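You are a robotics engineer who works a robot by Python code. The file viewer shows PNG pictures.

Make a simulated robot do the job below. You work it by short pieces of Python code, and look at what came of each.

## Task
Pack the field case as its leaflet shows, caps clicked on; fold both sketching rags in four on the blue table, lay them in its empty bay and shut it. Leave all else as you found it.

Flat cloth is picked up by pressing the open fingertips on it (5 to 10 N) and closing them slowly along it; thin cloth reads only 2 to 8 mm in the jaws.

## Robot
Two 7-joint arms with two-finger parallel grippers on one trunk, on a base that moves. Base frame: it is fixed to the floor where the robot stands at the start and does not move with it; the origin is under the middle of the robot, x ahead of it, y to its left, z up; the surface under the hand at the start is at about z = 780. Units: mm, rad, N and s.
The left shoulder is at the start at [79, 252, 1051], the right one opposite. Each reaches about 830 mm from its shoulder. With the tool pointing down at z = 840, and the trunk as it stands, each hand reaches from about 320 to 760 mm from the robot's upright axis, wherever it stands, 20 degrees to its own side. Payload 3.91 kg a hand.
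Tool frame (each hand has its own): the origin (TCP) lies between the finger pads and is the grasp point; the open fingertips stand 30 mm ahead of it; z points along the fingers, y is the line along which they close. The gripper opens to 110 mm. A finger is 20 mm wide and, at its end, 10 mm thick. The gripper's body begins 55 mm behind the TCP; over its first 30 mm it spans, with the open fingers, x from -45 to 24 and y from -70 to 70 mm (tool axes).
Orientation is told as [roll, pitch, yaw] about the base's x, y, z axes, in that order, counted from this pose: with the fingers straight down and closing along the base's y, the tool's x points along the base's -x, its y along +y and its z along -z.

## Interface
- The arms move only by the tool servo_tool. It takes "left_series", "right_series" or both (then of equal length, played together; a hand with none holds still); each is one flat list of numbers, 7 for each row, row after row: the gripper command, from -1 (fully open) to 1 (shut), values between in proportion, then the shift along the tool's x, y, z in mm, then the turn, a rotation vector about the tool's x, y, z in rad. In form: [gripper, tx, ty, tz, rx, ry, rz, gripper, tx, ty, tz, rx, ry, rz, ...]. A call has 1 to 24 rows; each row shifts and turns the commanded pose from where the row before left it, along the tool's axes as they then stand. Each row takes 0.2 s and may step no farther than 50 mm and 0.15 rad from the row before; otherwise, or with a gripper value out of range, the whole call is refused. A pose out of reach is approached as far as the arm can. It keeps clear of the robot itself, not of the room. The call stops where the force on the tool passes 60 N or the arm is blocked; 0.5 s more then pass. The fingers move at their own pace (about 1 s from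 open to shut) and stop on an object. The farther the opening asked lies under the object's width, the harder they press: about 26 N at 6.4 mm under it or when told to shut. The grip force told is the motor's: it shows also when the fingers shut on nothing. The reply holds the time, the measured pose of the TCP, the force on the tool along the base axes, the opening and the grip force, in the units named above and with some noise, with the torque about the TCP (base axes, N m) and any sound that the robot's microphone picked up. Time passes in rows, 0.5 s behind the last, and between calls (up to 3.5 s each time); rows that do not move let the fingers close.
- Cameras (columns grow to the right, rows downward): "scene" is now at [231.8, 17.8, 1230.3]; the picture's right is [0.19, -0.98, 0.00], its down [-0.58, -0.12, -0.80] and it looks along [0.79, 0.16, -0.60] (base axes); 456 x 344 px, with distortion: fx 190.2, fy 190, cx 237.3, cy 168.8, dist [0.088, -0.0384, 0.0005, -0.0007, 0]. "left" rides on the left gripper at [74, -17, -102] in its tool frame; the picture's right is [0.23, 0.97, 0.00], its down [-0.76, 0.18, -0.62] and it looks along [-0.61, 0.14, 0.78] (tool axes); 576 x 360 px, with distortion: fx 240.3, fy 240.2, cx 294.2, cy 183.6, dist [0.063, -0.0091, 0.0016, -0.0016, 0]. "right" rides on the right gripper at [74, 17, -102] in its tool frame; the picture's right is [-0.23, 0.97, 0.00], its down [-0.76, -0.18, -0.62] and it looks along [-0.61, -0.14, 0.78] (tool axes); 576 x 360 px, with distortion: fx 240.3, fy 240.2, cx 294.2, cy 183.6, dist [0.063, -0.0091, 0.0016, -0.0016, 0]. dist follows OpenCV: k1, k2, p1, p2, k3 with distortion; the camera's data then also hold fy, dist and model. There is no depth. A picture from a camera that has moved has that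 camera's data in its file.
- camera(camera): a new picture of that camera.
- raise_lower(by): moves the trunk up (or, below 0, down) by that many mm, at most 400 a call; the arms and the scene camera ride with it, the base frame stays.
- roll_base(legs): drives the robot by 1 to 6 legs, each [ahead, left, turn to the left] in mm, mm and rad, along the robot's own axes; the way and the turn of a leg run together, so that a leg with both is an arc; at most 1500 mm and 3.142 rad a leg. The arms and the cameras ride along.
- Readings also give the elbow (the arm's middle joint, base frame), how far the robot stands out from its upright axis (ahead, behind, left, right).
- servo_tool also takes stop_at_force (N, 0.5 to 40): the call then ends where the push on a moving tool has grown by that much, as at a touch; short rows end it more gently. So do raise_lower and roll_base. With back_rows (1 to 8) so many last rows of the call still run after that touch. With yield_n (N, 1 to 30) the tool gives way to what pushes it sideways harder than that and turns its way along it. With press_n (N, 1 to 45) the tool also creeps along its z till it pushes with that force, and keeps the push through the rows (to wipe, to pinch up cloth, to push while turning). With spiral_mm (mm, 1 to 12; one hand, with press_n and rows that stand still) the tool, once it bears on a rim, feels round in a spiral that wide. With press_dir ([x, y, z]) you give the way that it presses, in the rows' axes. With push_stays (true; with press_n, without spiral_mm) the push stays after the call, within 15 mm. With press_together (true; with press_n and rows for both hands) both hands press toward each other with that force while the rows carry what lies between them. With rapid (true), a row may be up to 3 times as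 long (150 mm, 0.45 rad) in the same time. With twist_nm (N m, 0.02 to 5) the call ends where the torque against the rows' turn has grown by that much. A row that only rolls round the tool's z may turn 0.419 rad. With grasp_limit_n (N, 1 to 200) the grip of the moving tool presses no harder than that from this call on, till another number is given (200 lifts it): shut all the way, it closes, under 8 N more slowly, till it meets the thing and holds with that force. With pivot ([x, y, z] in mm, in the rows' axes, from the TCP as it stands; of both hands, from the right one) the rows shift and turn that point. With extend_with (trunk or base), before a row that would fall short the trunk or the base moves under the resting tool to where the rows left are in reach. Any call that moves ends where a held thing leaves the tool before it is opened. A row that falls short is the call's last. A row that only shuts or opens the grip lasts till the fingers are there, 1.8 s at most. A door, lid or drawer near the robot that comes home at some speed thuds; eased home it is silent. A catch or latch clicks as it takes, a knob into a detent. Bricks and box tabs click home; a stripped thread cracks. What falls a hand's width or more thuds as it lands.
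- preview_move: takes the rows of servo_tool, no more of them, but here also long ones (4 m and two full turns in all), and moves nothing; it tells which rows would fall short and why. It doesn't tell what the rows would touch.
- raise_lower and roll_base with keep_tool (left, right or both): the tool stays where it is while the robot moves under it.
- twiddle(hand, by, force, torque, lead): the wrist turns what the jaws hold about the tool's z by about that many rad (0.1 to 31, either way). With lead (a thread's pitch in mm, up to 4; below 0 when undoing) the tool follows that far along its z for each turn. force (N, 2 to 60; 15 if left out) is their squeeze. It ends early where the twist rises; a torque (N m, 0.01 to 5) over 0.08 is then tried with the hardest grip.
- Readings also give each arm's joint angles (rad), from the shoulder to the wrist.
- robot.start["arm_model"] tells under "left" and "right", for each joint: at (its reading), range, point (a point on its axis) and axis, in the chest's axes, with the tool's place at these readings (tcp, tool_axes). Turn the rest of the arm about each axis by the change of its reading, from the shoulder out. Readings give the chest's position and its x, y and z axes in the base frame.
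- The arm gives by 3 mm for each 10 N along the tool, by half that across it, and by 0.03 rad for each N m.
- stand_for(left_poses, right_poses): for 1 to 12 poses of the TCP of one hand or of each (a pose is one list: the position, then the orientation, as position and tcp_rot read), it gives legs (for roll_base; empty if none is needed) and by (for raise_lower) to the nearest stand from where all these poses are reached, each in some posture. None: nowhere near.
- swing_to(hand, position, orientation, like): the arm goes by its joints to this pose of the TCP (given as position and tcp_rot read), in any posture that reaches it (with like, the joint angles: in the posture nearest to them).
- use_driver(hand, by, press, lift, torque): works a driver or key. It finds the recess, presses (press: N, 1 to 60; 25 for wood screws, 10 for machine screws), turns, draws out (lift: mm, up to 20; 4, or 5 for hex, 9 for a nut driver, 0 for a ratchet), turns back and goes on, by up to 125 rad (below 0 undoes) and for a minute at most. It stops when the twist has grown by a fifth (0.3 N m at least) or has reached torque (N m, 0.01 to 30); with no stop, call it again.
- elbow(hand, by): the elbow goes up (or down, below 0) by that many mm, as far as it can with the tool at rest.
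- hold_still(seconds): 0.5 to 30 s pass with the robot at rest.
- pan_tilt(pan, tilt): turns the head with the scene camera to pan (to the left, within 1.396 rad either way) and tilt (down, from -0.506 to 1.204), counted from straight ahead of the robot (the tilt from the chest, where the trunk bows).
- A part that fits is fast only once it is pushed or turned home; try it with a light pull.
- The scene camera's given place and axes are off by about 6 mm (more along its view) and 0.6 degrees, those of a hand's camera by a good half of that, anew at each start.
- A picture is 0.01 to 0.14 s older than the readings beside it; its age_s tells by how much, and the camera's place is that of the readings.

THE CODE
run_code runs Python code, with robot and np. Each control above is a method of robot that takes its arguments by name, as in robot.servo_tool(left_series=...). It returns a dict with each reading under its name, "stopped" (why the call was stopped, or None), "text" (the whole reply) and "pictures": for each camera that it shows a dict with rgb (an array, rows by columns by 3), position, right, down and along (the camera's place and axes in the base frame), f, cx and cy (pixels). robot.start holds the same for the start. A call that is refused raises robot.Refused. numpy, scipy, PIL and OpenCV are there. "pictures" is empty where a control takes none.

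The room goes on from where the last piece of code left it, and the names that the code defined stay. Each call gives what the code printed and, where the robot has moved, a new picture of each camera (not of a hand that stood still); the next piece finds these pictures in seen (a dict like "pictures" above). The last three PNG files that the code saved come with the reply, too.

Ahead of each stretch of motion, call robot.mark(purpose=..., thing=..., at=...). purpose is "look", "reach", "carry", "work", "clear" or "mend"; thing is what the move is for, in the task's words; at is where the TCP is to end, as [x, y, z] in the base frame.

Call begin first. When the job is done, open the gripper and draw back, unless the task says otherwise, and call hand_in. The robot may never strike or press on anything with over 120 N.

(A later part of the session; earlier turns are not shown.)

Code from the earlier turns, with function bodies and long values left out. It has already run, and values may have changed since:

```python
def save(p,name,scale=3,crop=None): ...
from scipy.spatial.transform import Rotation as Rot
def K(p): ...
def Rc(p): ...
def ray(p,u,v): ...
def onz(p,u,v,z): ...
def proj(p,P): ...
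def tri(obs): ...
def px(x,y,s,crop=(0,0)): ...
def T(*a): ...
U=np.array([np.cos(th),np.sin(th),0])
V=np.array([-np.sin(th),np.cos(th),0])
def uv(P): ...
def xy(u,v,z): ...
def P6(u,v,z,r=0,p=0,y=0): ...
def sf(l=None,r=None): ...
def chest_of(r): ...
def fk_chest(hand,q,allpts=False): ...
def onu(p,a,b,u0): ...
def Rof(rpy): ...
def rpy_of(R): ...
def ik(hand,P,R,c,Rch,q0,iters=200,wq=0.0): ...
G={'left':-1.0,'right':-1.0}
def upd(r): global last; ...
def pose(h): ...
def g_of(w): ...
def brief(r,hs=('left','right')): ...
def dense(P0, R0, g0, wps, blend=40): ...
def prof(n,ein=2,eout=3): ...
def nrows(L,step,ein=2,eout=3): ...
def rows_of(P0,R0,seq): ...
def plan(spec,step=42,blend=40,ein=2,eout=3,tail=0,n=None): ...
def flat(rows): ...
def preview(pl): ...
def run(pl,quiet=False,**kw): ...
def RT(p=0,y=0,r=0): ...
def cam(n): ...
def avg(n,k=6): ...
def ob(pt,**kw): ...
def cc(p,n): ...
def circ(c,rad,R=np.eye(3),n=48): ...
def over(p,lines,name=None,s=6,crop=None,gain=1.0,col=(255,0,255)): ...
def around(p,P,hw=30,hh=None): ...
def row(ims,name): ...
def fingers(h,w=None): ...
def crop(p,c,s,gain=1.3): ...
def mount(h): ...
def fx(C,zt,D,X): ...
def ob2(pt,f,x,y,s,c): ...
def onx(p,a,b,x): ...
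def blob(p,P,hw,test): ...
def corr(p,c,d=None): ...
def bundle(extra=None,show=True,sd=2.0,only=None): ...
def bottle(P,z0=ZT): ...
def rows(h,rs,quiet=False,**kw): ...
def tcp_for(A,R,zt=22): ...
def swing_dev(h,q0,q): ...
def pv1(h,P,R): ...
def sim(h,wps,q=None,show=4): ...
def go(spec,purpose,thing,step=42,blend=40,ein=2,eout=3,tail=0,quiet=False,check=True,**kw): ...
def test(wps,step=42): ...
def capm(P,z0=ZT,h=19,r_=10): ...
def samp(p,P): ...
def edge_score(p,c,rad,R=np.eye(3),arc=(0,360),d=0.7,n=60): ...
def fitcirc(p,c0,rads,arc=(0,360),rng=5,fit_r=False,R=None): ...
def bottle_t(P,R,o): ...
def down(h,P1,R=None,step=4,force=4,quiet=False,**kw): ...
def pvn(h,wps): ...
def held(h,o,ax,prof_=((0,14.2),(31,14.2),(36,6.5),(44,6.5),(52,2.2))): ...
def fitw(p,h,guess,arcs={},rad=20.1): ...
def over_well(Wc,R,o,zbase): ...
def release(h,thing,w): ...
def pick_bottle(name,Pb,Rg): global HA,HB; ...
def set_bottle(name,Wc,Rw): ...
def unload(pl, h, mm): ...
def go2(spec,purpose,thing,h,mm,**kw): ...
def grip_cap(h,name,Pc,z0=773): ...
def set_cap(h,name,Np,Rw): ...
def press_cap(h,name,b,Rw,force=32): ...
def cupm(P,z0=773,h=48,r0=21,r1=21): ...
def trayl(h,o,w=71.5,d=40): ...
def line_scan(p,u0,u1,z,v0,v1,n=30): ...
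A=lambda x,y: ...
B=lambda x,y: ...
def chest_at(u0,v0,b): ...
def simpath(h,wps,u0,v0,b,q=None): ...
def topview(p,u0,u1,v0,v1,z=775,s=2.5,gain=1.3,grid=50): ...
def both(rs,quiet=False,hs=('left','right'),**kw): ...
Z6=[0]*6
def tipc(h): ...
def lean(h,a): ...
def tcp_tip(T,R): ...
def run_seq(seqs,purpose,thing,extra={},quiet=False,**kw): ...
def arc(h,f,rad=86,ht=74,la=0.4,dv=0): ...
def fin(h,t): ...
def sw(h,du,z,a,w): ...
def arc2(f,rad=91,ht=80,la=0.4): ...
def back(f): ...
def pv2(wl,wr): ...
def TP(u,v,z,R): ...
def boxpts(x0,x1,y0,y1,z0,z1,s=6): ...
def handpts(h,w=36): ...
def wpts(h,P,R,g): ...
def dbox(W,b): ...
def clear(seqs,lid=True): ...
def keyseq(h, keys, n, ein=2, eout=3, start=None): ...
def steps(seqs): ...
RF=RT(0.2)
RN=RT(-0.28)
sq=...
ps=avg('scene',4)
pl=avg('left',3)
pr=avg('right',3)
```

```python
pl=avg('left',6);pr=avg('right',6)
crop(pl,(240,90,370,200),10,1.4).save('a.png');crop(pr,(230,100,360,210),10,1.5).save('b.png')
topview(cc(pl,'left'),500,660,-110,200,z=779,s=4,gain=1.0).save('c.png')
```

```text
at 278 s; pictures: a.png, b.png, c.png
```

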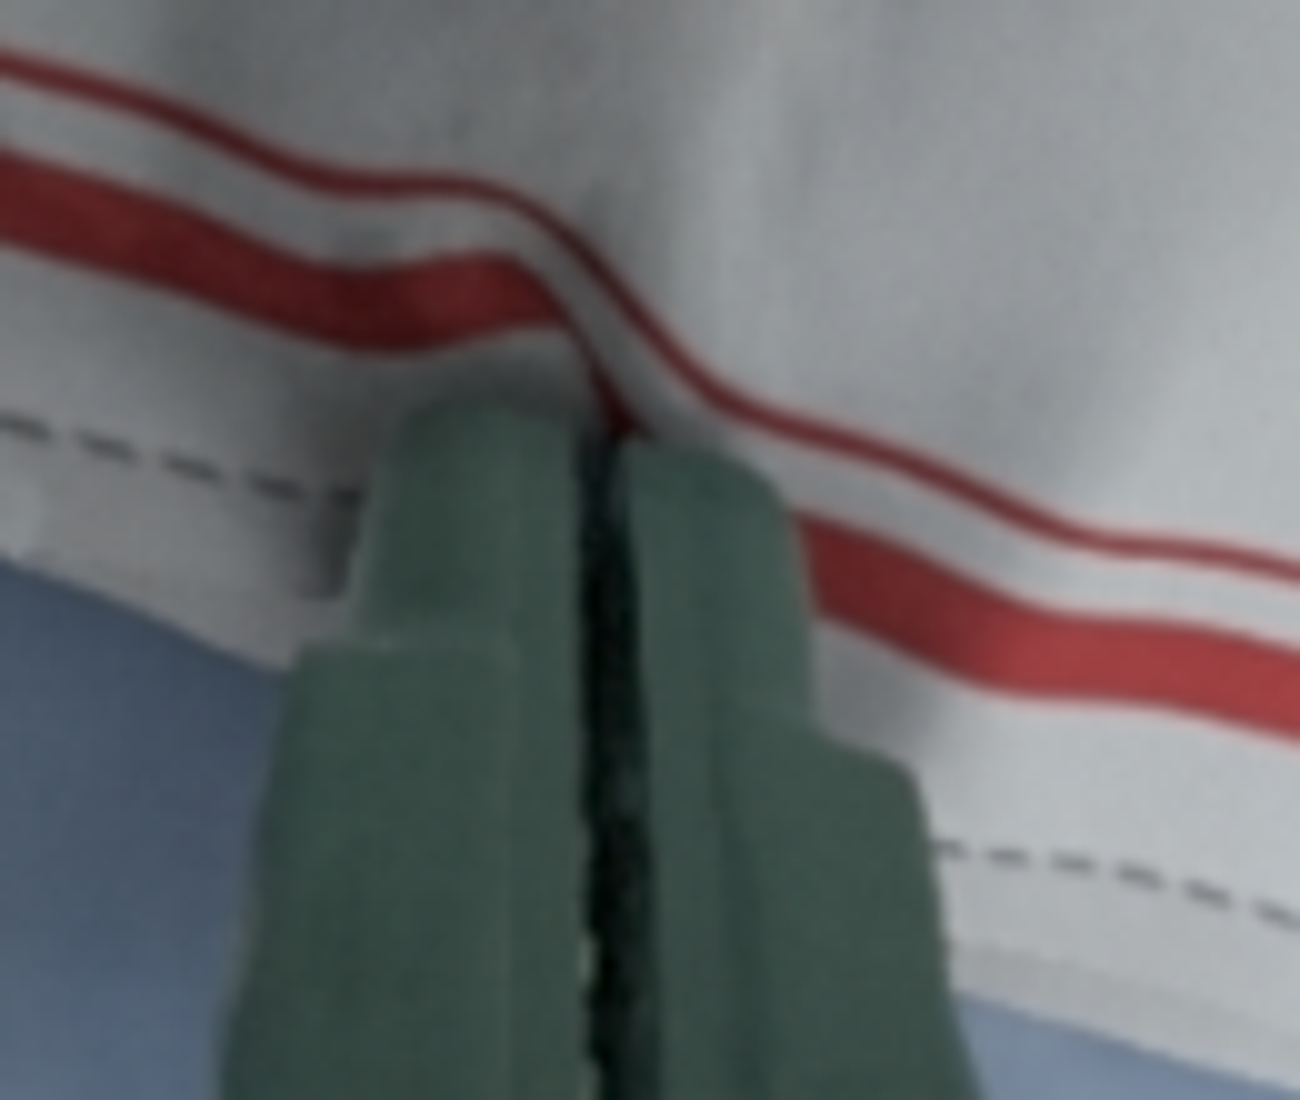

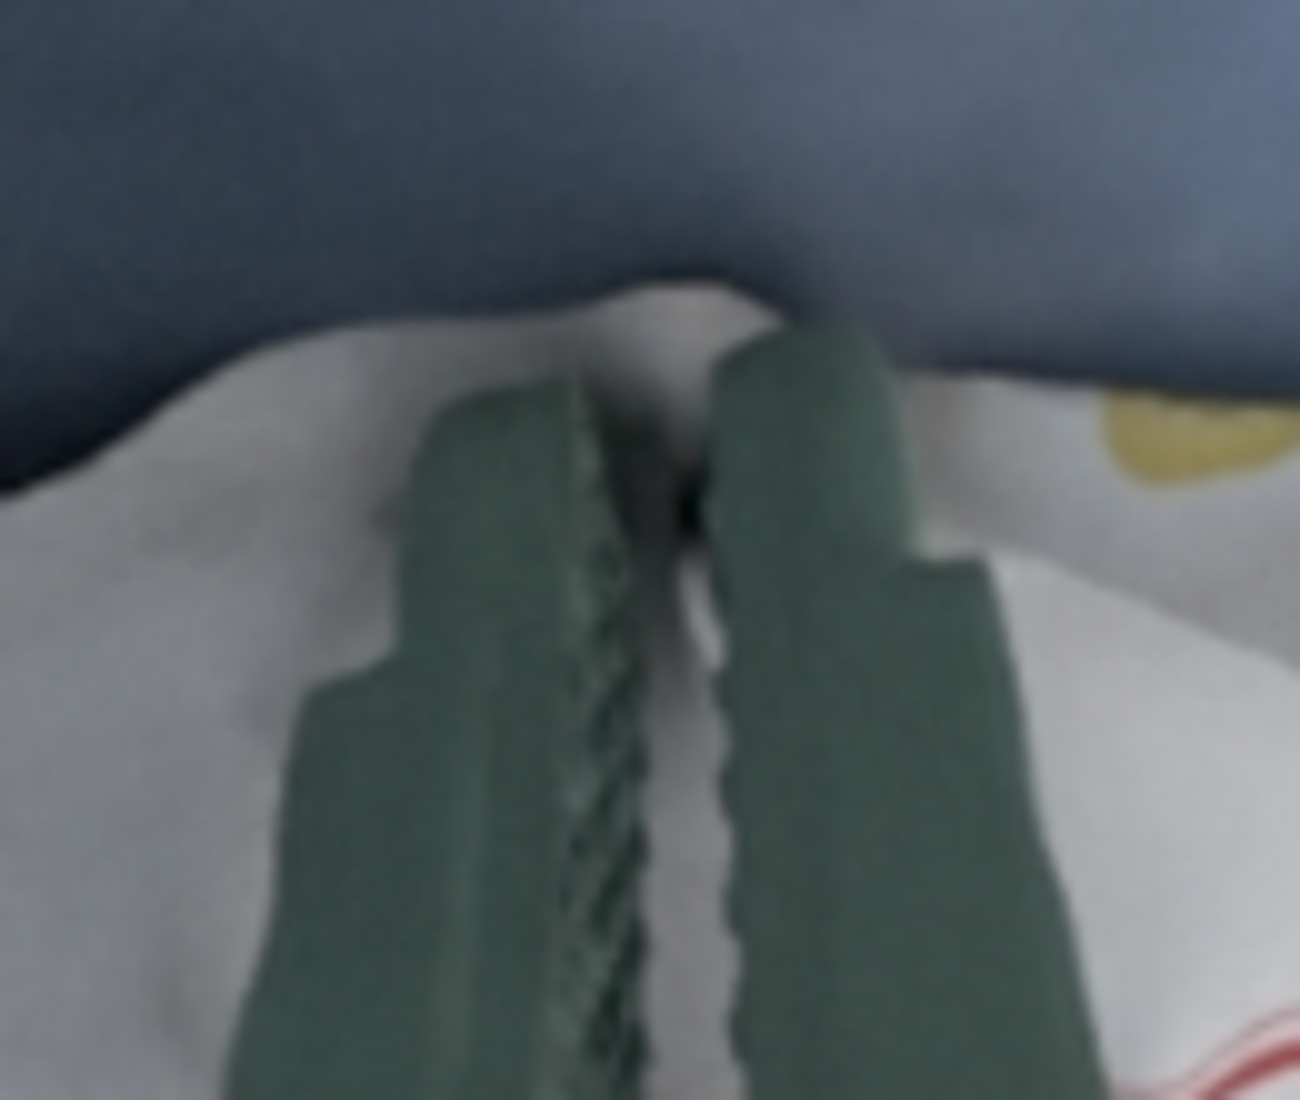

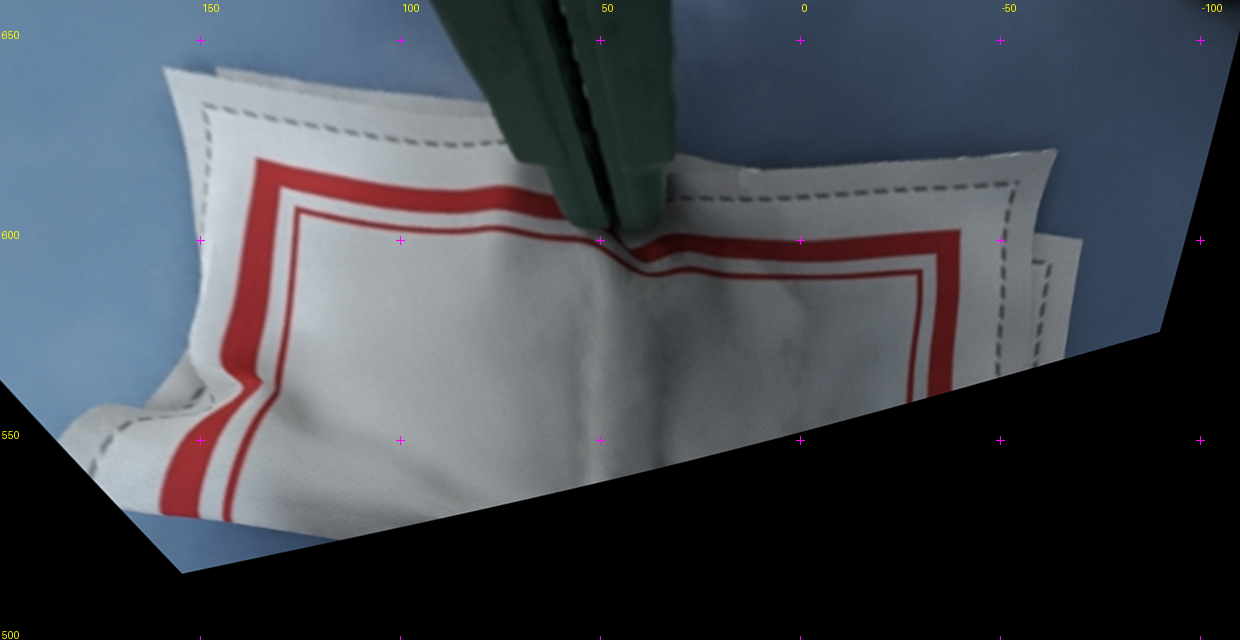

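```python
sq={'left':keyseq('left',[(1,(604,62,834),None,None)],5,ein=2,eout=1),
    'right':keyseq('right',[(1,(515,52,832),None,None)],5,ein=2,eout=1)}
print(clear(sq),steps(sq))
r=run_seq(sq,'work','white sketching rag',extra={'left':3.5,'right':4})
pl=avg('left',3);pr=avg('right',3)
crop(pl,(40,0,540,250),3,1.1).save('a.png');crop(pr,(60,0,560,250),3,1.2).save('b.png')
```

```text
{'hands': (np.float64(17.1), 0)} {'left': (np.float64(16.2), np.float64(0.0)), 'right': (np.float64(16.2), np.float64(0.0))}
t=279.2 stopped=None
 left uvz=[609.9  63.  863.3] rot=[0.002, 0.194, 0.005] F=[-0.4, -0.5, 0.4] w=1.7 gf=25.8 q=[1.71, 0.59, -1.36, 1.5, 1.46, -1.7, 0.89]
 right uvz=[506.9  51.  861.7] rot=[0.005, -0.286, -0.004] F=[0.9, 0.5, 0.2] w=6.5 gf=6.7 q=[1.76, -0.3, -1.6, 1.33, 1.02, -1.57, 1.64]
 left joints allow a turn about the tool's z of: [3.84, -2.094] | right joints allow a turn about the tool's z of: [1.222, -0.175]
at 279 s; pictures: scene, right, left, a.png, b.png
```

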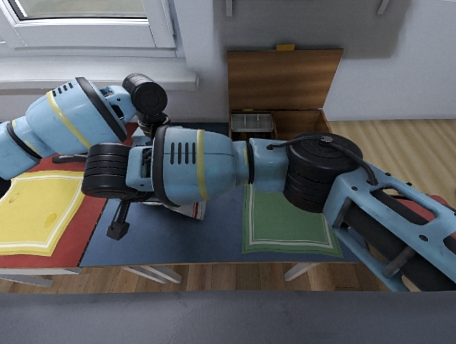

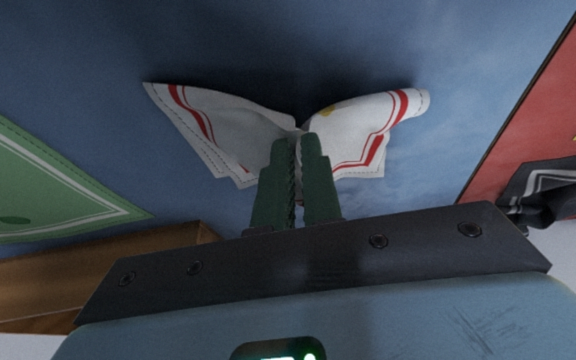

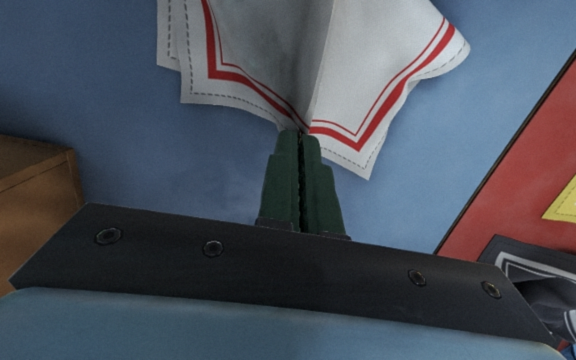

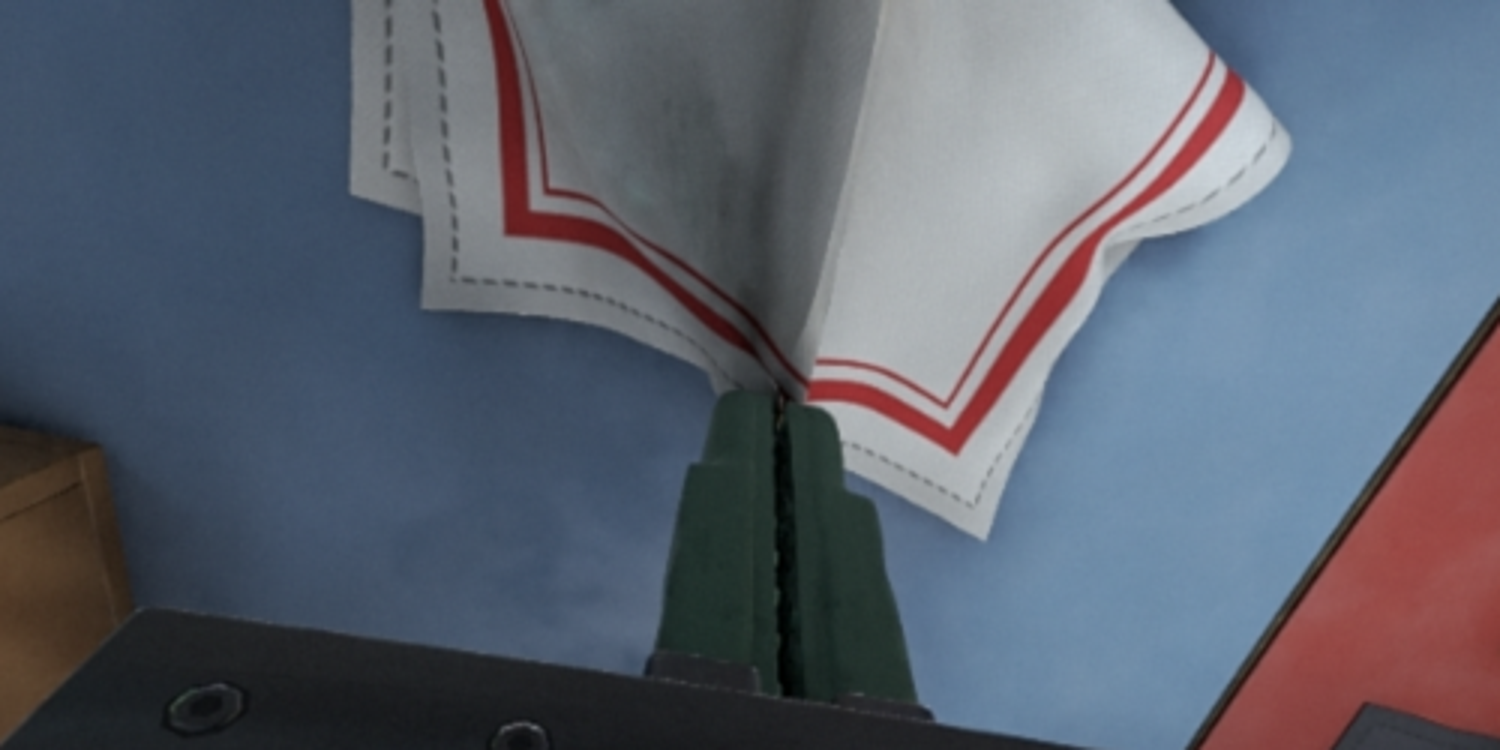

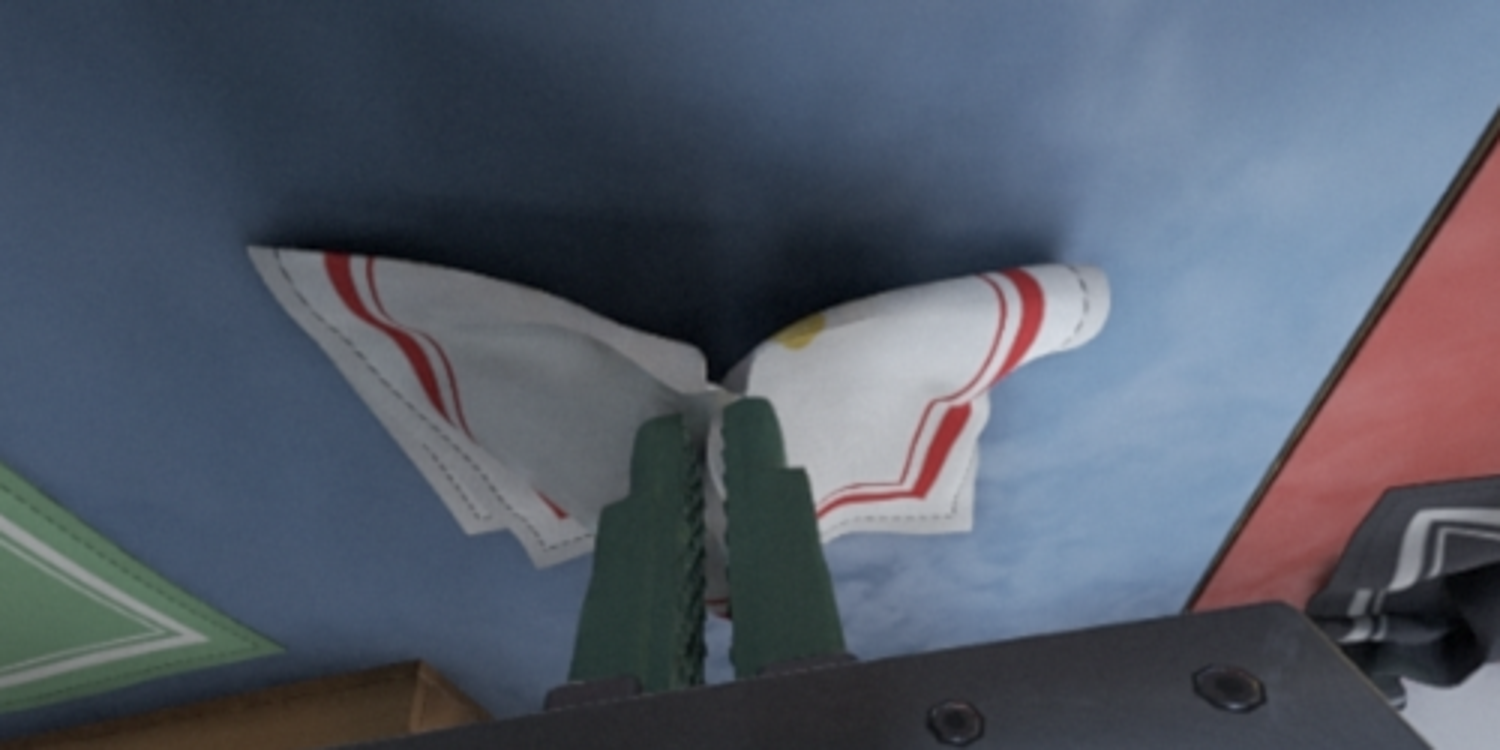

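```python
sq={'left':keyseq('left',[(1,(590,98,917),None,None)],6,ein=1,eout=3),
    'right':keyseq('right',[(1,(500,88,915),None,None)],6,ein=1,eout=3)}
print(clear(sq),steps(sq))
r=run_seq(sq,'work','white sketching rag')
pl=avg('left',3);pr=avg('right',3);ps=avg('scene',3)
crop(pl,(140,0,460,220),4,1.1).save('a.png');crop(pr,(140,20,460,240),4,1.3).save('b.png');crop(ps,(60,100,260,260),6,1.2).save('c.png')
```

```text
{'hands': (np.float64(17.6), 0)} {'left': (np.float64(22.8), np.float64(0.0)), 'right': (np.float64(22.8), np.float64(0.0))}
NOT RUN: right hand would fall short: row 1, 2, 3, 4, 5, 6 (row 1: the arm would meet the robot's body; short by 10.0 mm and 0.0 rad; no clear posture reaches the last pose from here; it does with the base 71.0 mm ahead and 71.0 to the left; it does with the tool turned by [0.244, 0.052, 0.07] rad about the base axes; with extend_with the robot looks for a place from which the rows are in reach)
Traceback (most recent call last):
  File "code116", line 4, in <module>
    r=run_seq(sq,'work','white sketching rag')
  File "code93", line 13, in run_seq
    if not t.startswith('every'): print('NOT RUN:',t); raise RuntimeError('preview')
                                                       ^^^^^^^^^^^^^^^^^^^^^^^^^^^^^
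RuntimeError: preview
at 279 s; pictures: scene
```

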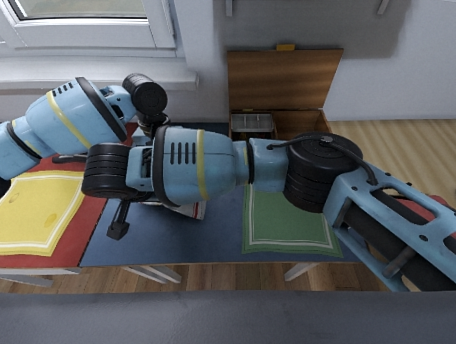

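```python
def Ru(a): return Rot.from_rotvec(U*a).as_matrix()
def Rv(a): return Rot.from_rotvec(V*a).as_matrix()
def pvs(sq):
    return preview({h:rows_of(*pose(h),s) for h,s in sq.items()})
for a,dv,du in ((0.3,30,0),(0.3,20,0),(0.35,20,0),(0.3,10,0)):
    sq={'left':keyseq('left',[(1,(604+du,63+dv,917),Ru(a)@RF,None)],6,ein=1,eout=3),
        'right':keyseq('right',[(1,(514+du,52+dv,915),Ru(a)@RN,None)],6,ein=1,eout=3)}
    t=pvs(sq);print(a,dv,clear(sq),steps(sq),t[:200])
    if t.startswith('every'): break
r=run_seq(sq,'work','white sketching rag')
pl=avg('left',3);pr=avg('right',3);ps=avg('scene',3)
crop(pl,(140,0,460,220),4,1.1).save('a.png');crop(pr,(140,20,460,240),4,1.3).save('b.png');crop(ps,(60,100,260,260),6,1.2).save('c.png')
```

```text
0.3 30 {'hands': (np.float64(17.6), 0)} {'left': (np.float64(21.3), np.float64(0.075)), 'right': (np.float64(21.1), np.float64(0.074))} every row is in reach
t=280.8 stopped=None
 left uvz=[610.6  83.7 945.8] rot=[0.302, 0.192, 0.057] F=[-0.4, -0.6, 0.2] w=1.7 gf=25.7 q=[2.04, 0.54, -1.63, 1.5, 1.58, -1.87, 0.99]
 right uvz=[506.6  73.5 941.9] rot=[0.311, -0.266, -0.084] F=[0.5, 0.0, 0.0] w=1.9 gf=26.1 q=[1.8, -0.22, -1.42, 1.5, 1.01, -1.48, 1.71]
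 left joints allow a turn about the tool's z of: [3.84, -1.92] | right joints allow a turn about the tool's z of: [1.396, -4.363]
at 281 s; pictures: scene, right, left, a.png, b.png, c.png
```

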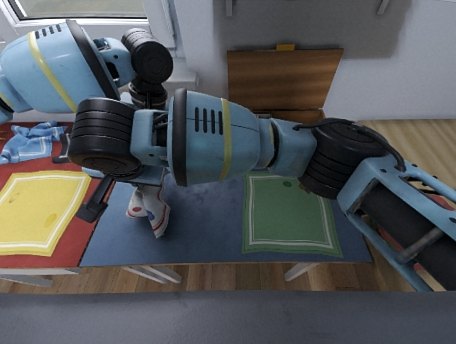

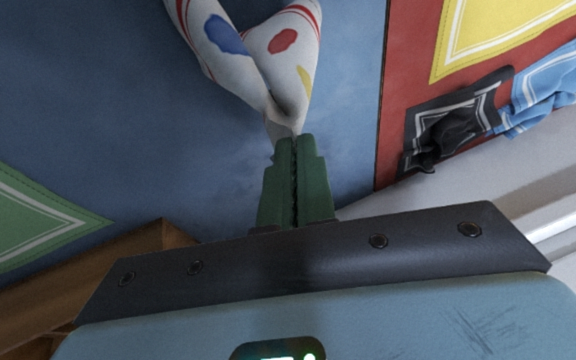

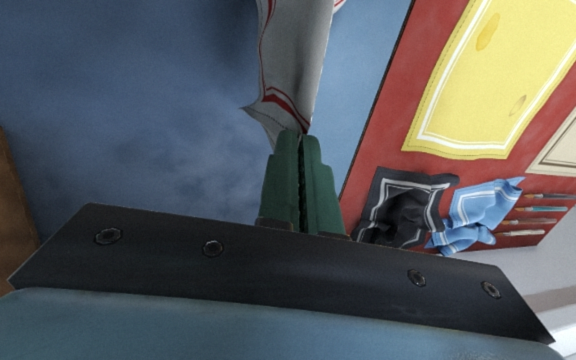

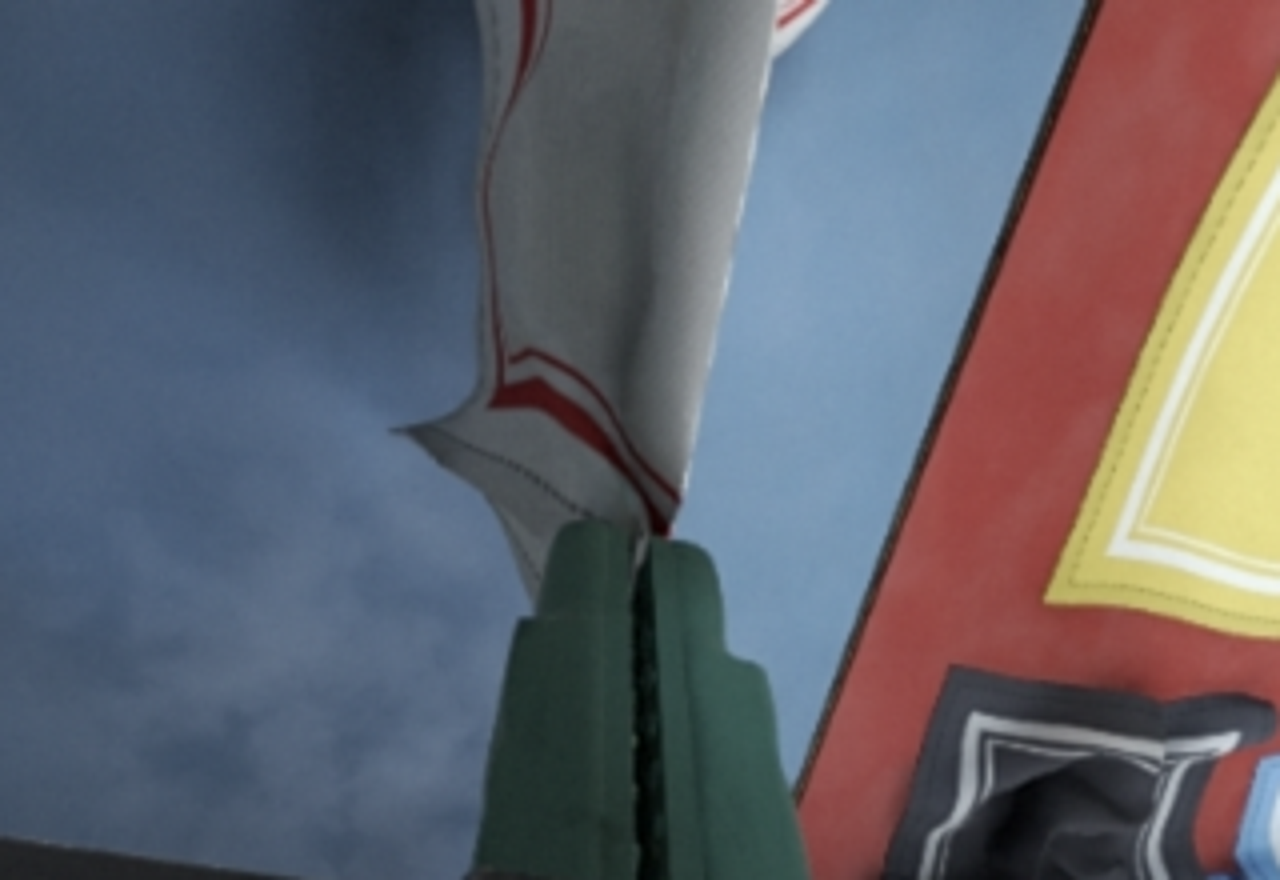

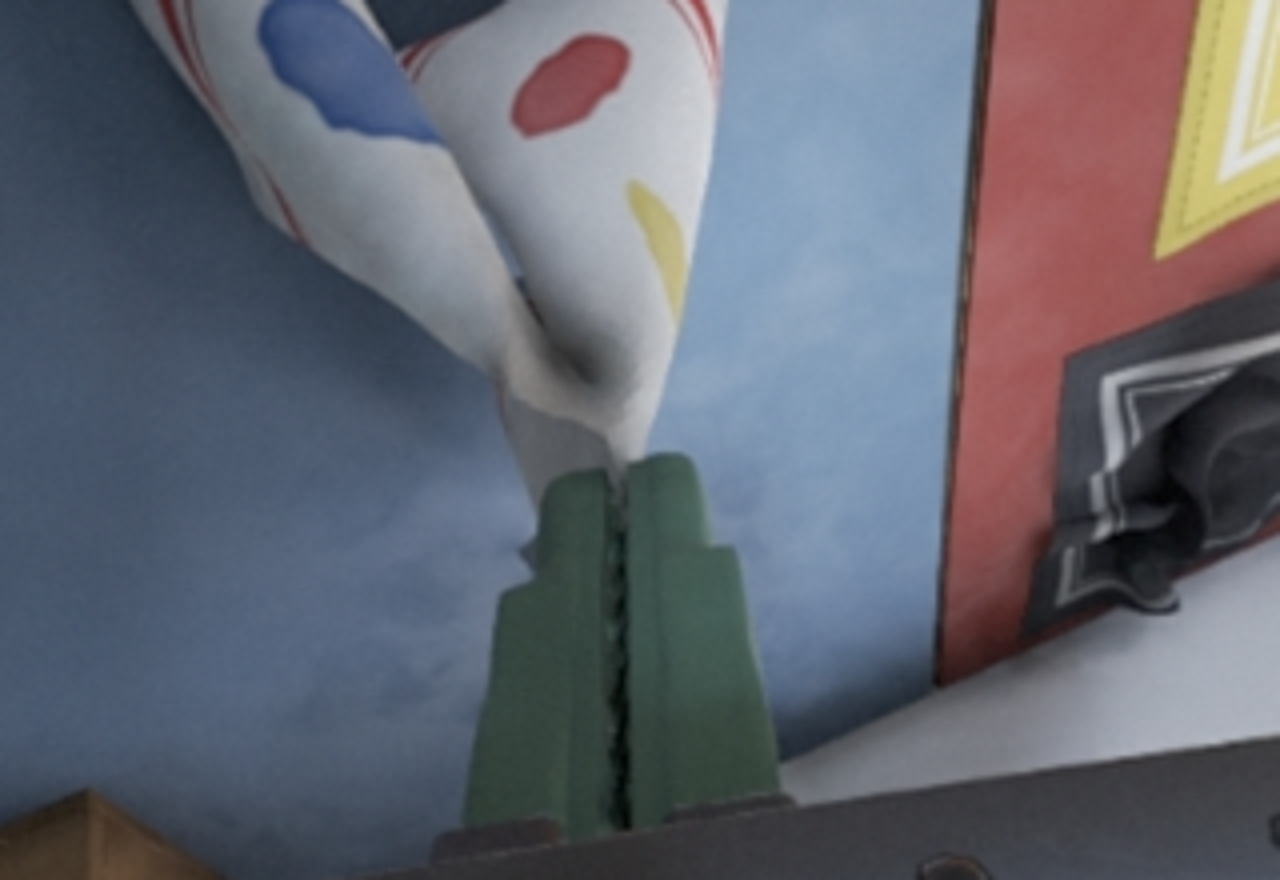

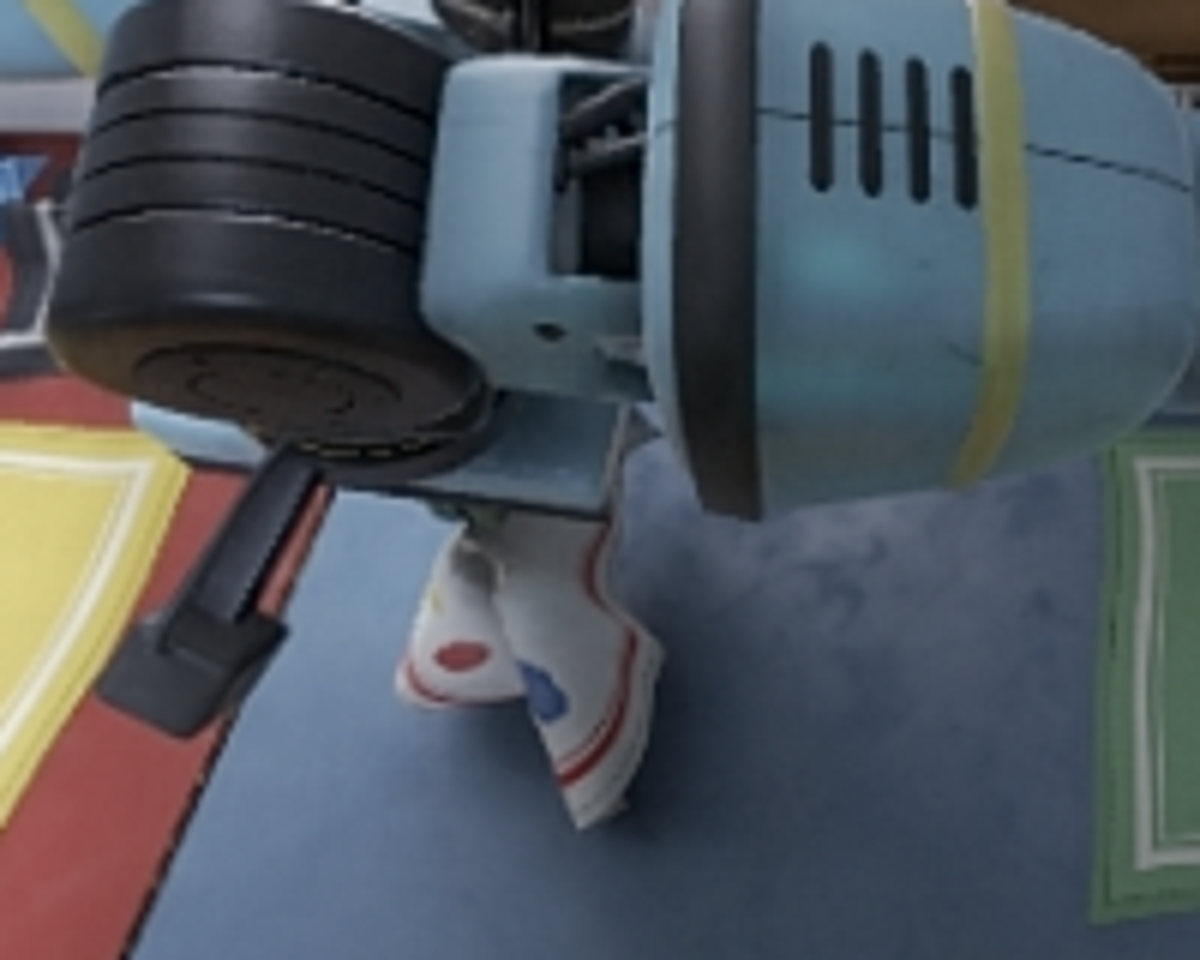

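```python
ps=avg('scene',10);pl=avg('left',6);pr=avg('right',6)
S,L_,R_=cc(ps,'scene'),cc(pl,'left'),cc(pr,'right')
def t_(*o):
    X,e=tri(o);return uv(X),e
print('blue',t_((S,*px(540,690,6,(60,100))),(R_,*px(335,65,4,(140,20)))))
print('red',t_((S,*px(460,655,6,(60,100))),(R_,*px(570,82,4,(140,20)))))
print('yellow',t_((S,*px(437,600,6,(60,100))),(R_,*px(660,245,4,(140,20)))))
print('far right top corner',t_((L_,*px(392,430,4,(140,0))),(R_,*px(520,553,4,(140,20)))))
for z in(776,790,805): print(z,'near R corner',uv(onz(S,*px(583,828,6,(60,100)),z)),'near L',uv(onz(S,*px(420,708,6,(60,100)),z)),'bulge',uv(onz(S,*px(662,655,6,(60,100)),z)))
crop(ps,(110,160,200,250),12,1.2).save('a.png');crop(pr,(140,0,360,160),6,1.4).save('b.png');crop(pl,(200,0,380,170),6,1.4).save('c.png')
```

```text
blue (array([459.3,  69.7, 859.3]), [2.6, 2.6])
red (array([470.2, 100.2, 868. ]), [2.2, 2.2])
yellow (array([477.7,  98. , 901.8]), [3.1, 3.1])
far right top corner (array([606.8,  66.6, 821.7]), [4.5, 4.5])
776 near R corner [428.2  73.6 776. ] near L [483.6 160.5 776. ] bulge [507.6  56.9 776. ]
790 near R corner [424.1  67.9 790. ] near L [478.  152.4 790. ] bulge [501.3  51.7 790. ]
805 near R corner [419.7  61.8 805. ] near L [472.  143.8 805. ] bulge [494.6  46.1 805. ]
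at 282 s; pictures: a.png, b.png, c.png
```

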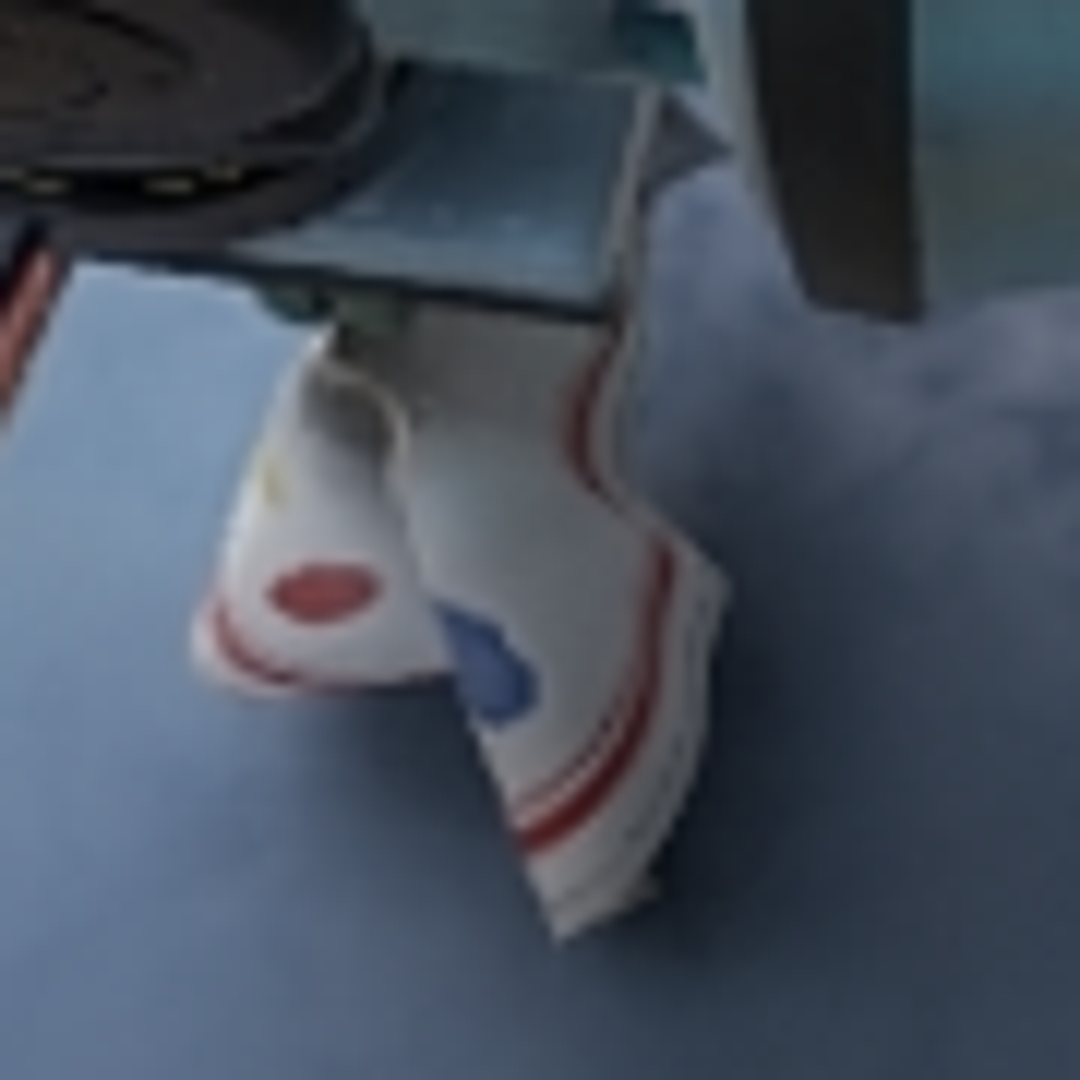

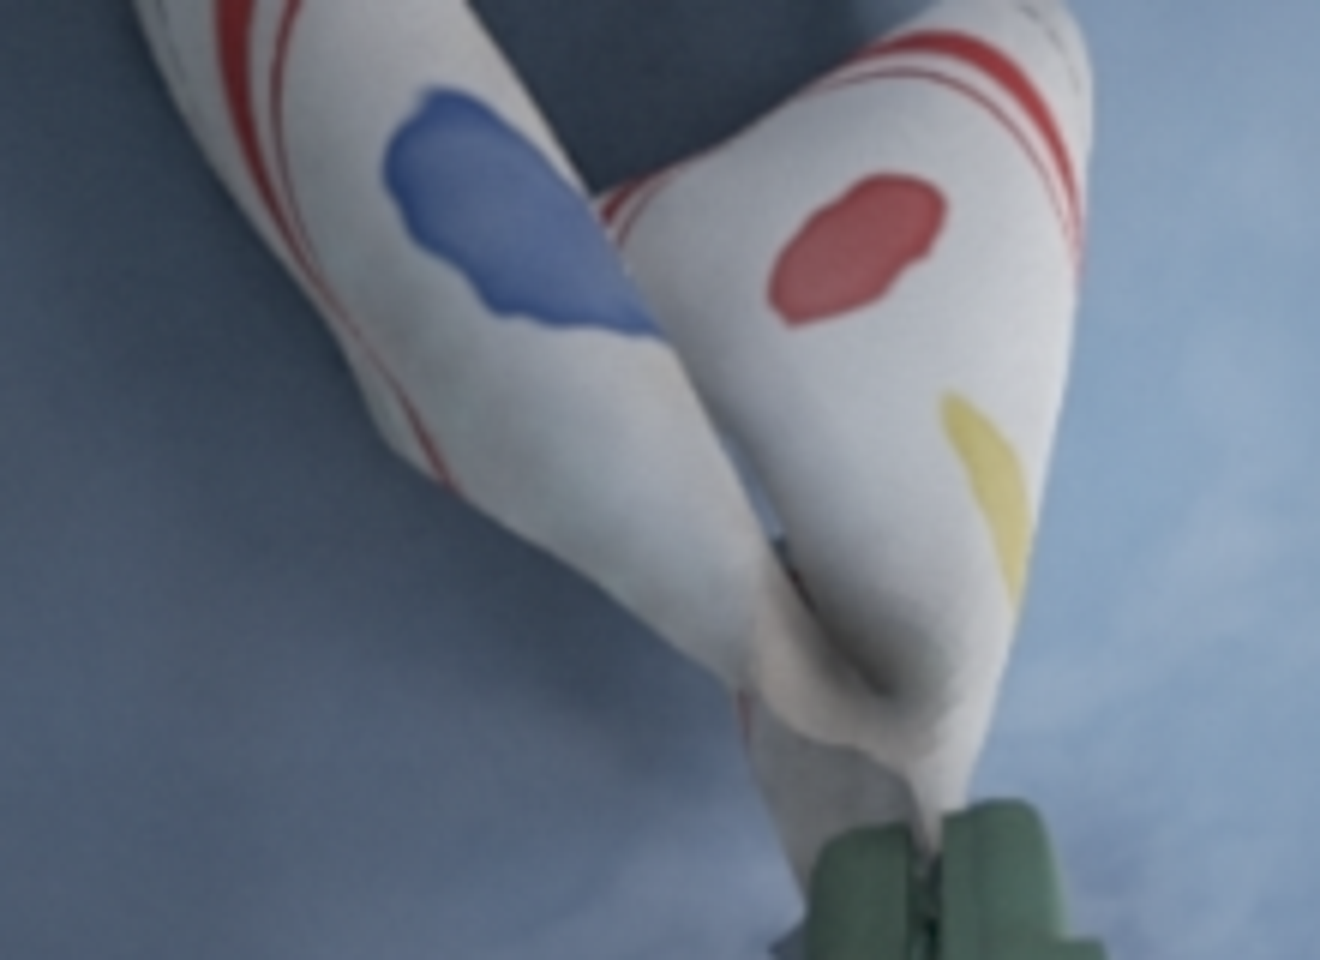

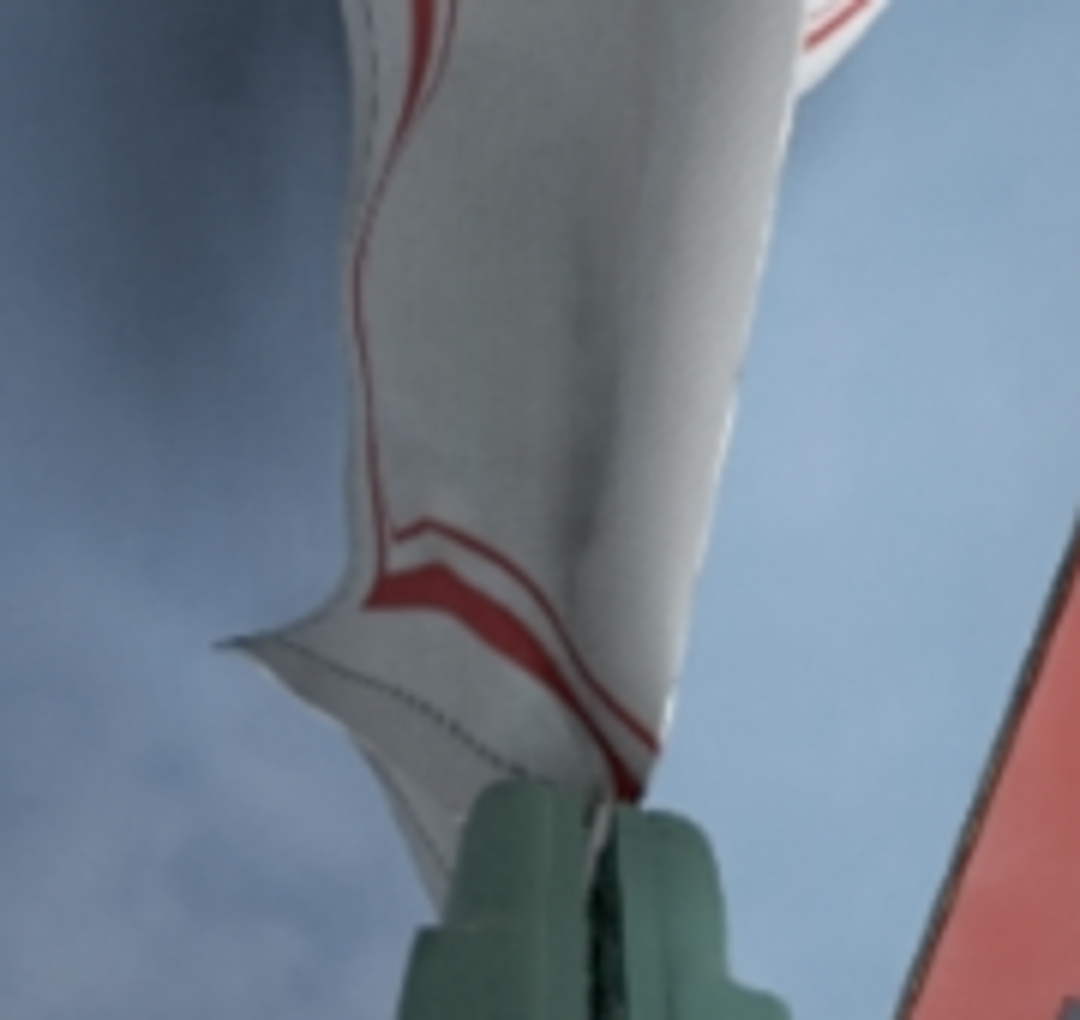

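```python
RF2=Ru(0.35)@RT(0.12);RN2=Ru(0.35)@RT(-0.36)
tl,tr=uv(tipc('left')),uv(tipc('right'));print(tl,tr)
sq={'left':keyseq('left',[(0.3,(602,tl[1]-48,880),None,None),(1,(596,tl[1]-150,787),RF2,None)],12,ein=2,eout=3),
    'right':keyseq('right',[(0.3,(513,tr[1]-48,878),None,None),(1,(508,tr[1]-150,785),RN2,None)],12,ein=2,eout=3)}
print(clear(sq),steps(sq),pvs(sq)[:200])
r=run_seq(sq,'mend','white sketching rag')
pl=avg('left',3);pr=avg('right',3);ps=avg('scene',3)
crop(pl,(150,0,576,260),3,1.1).save('a.png');crop(pr,(150,0,576,260),3,1.3).save('b.png');crop(ps,(110,120,290,260),6,1.2).save('c.png')
```

```text
[604.7  92.3 917.7] [514.8  82.  914.3]
{'front': (np.float64(15.8), 9, 'left'), 'leftpart': (np.float64(15.8), 9, 'left'), 'hands': (np.float64(15.1), 11)} {'left': (np.float64(21.4), np.float64(0.015)), 'right': (np.float64(21.1), np.float64(0.014))} every row is in reach
t=284.8 stopped=None
 left uvz=[599.4 -67.4 813.5] rot=[0.354, 0.117, 0.04] F=[-0.2, -0.1, 0.2] w=1.7 gf=26.2 q=[1.86, 0.11, -1.79, 1.23, 1.46, -1.66, 1.17]
 right uvz=[496.3 -76.8 811.5] rot=[0.37, -0.337, -0.126] F=[-0.1, 0.1, 0.2] w=1.9 gf=26.2 q=[1.55, 0.27, -1.61, 1.95, 0.67, -1.3, 1.8]
 left joints allow a turn about the tool's z of: [4.189, -1.745] | right joints allow a turn about the tool's z of: [2.094, -3.491]
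at 285 s; pictures: scene, right, left, a.png, b.png, c.png
```

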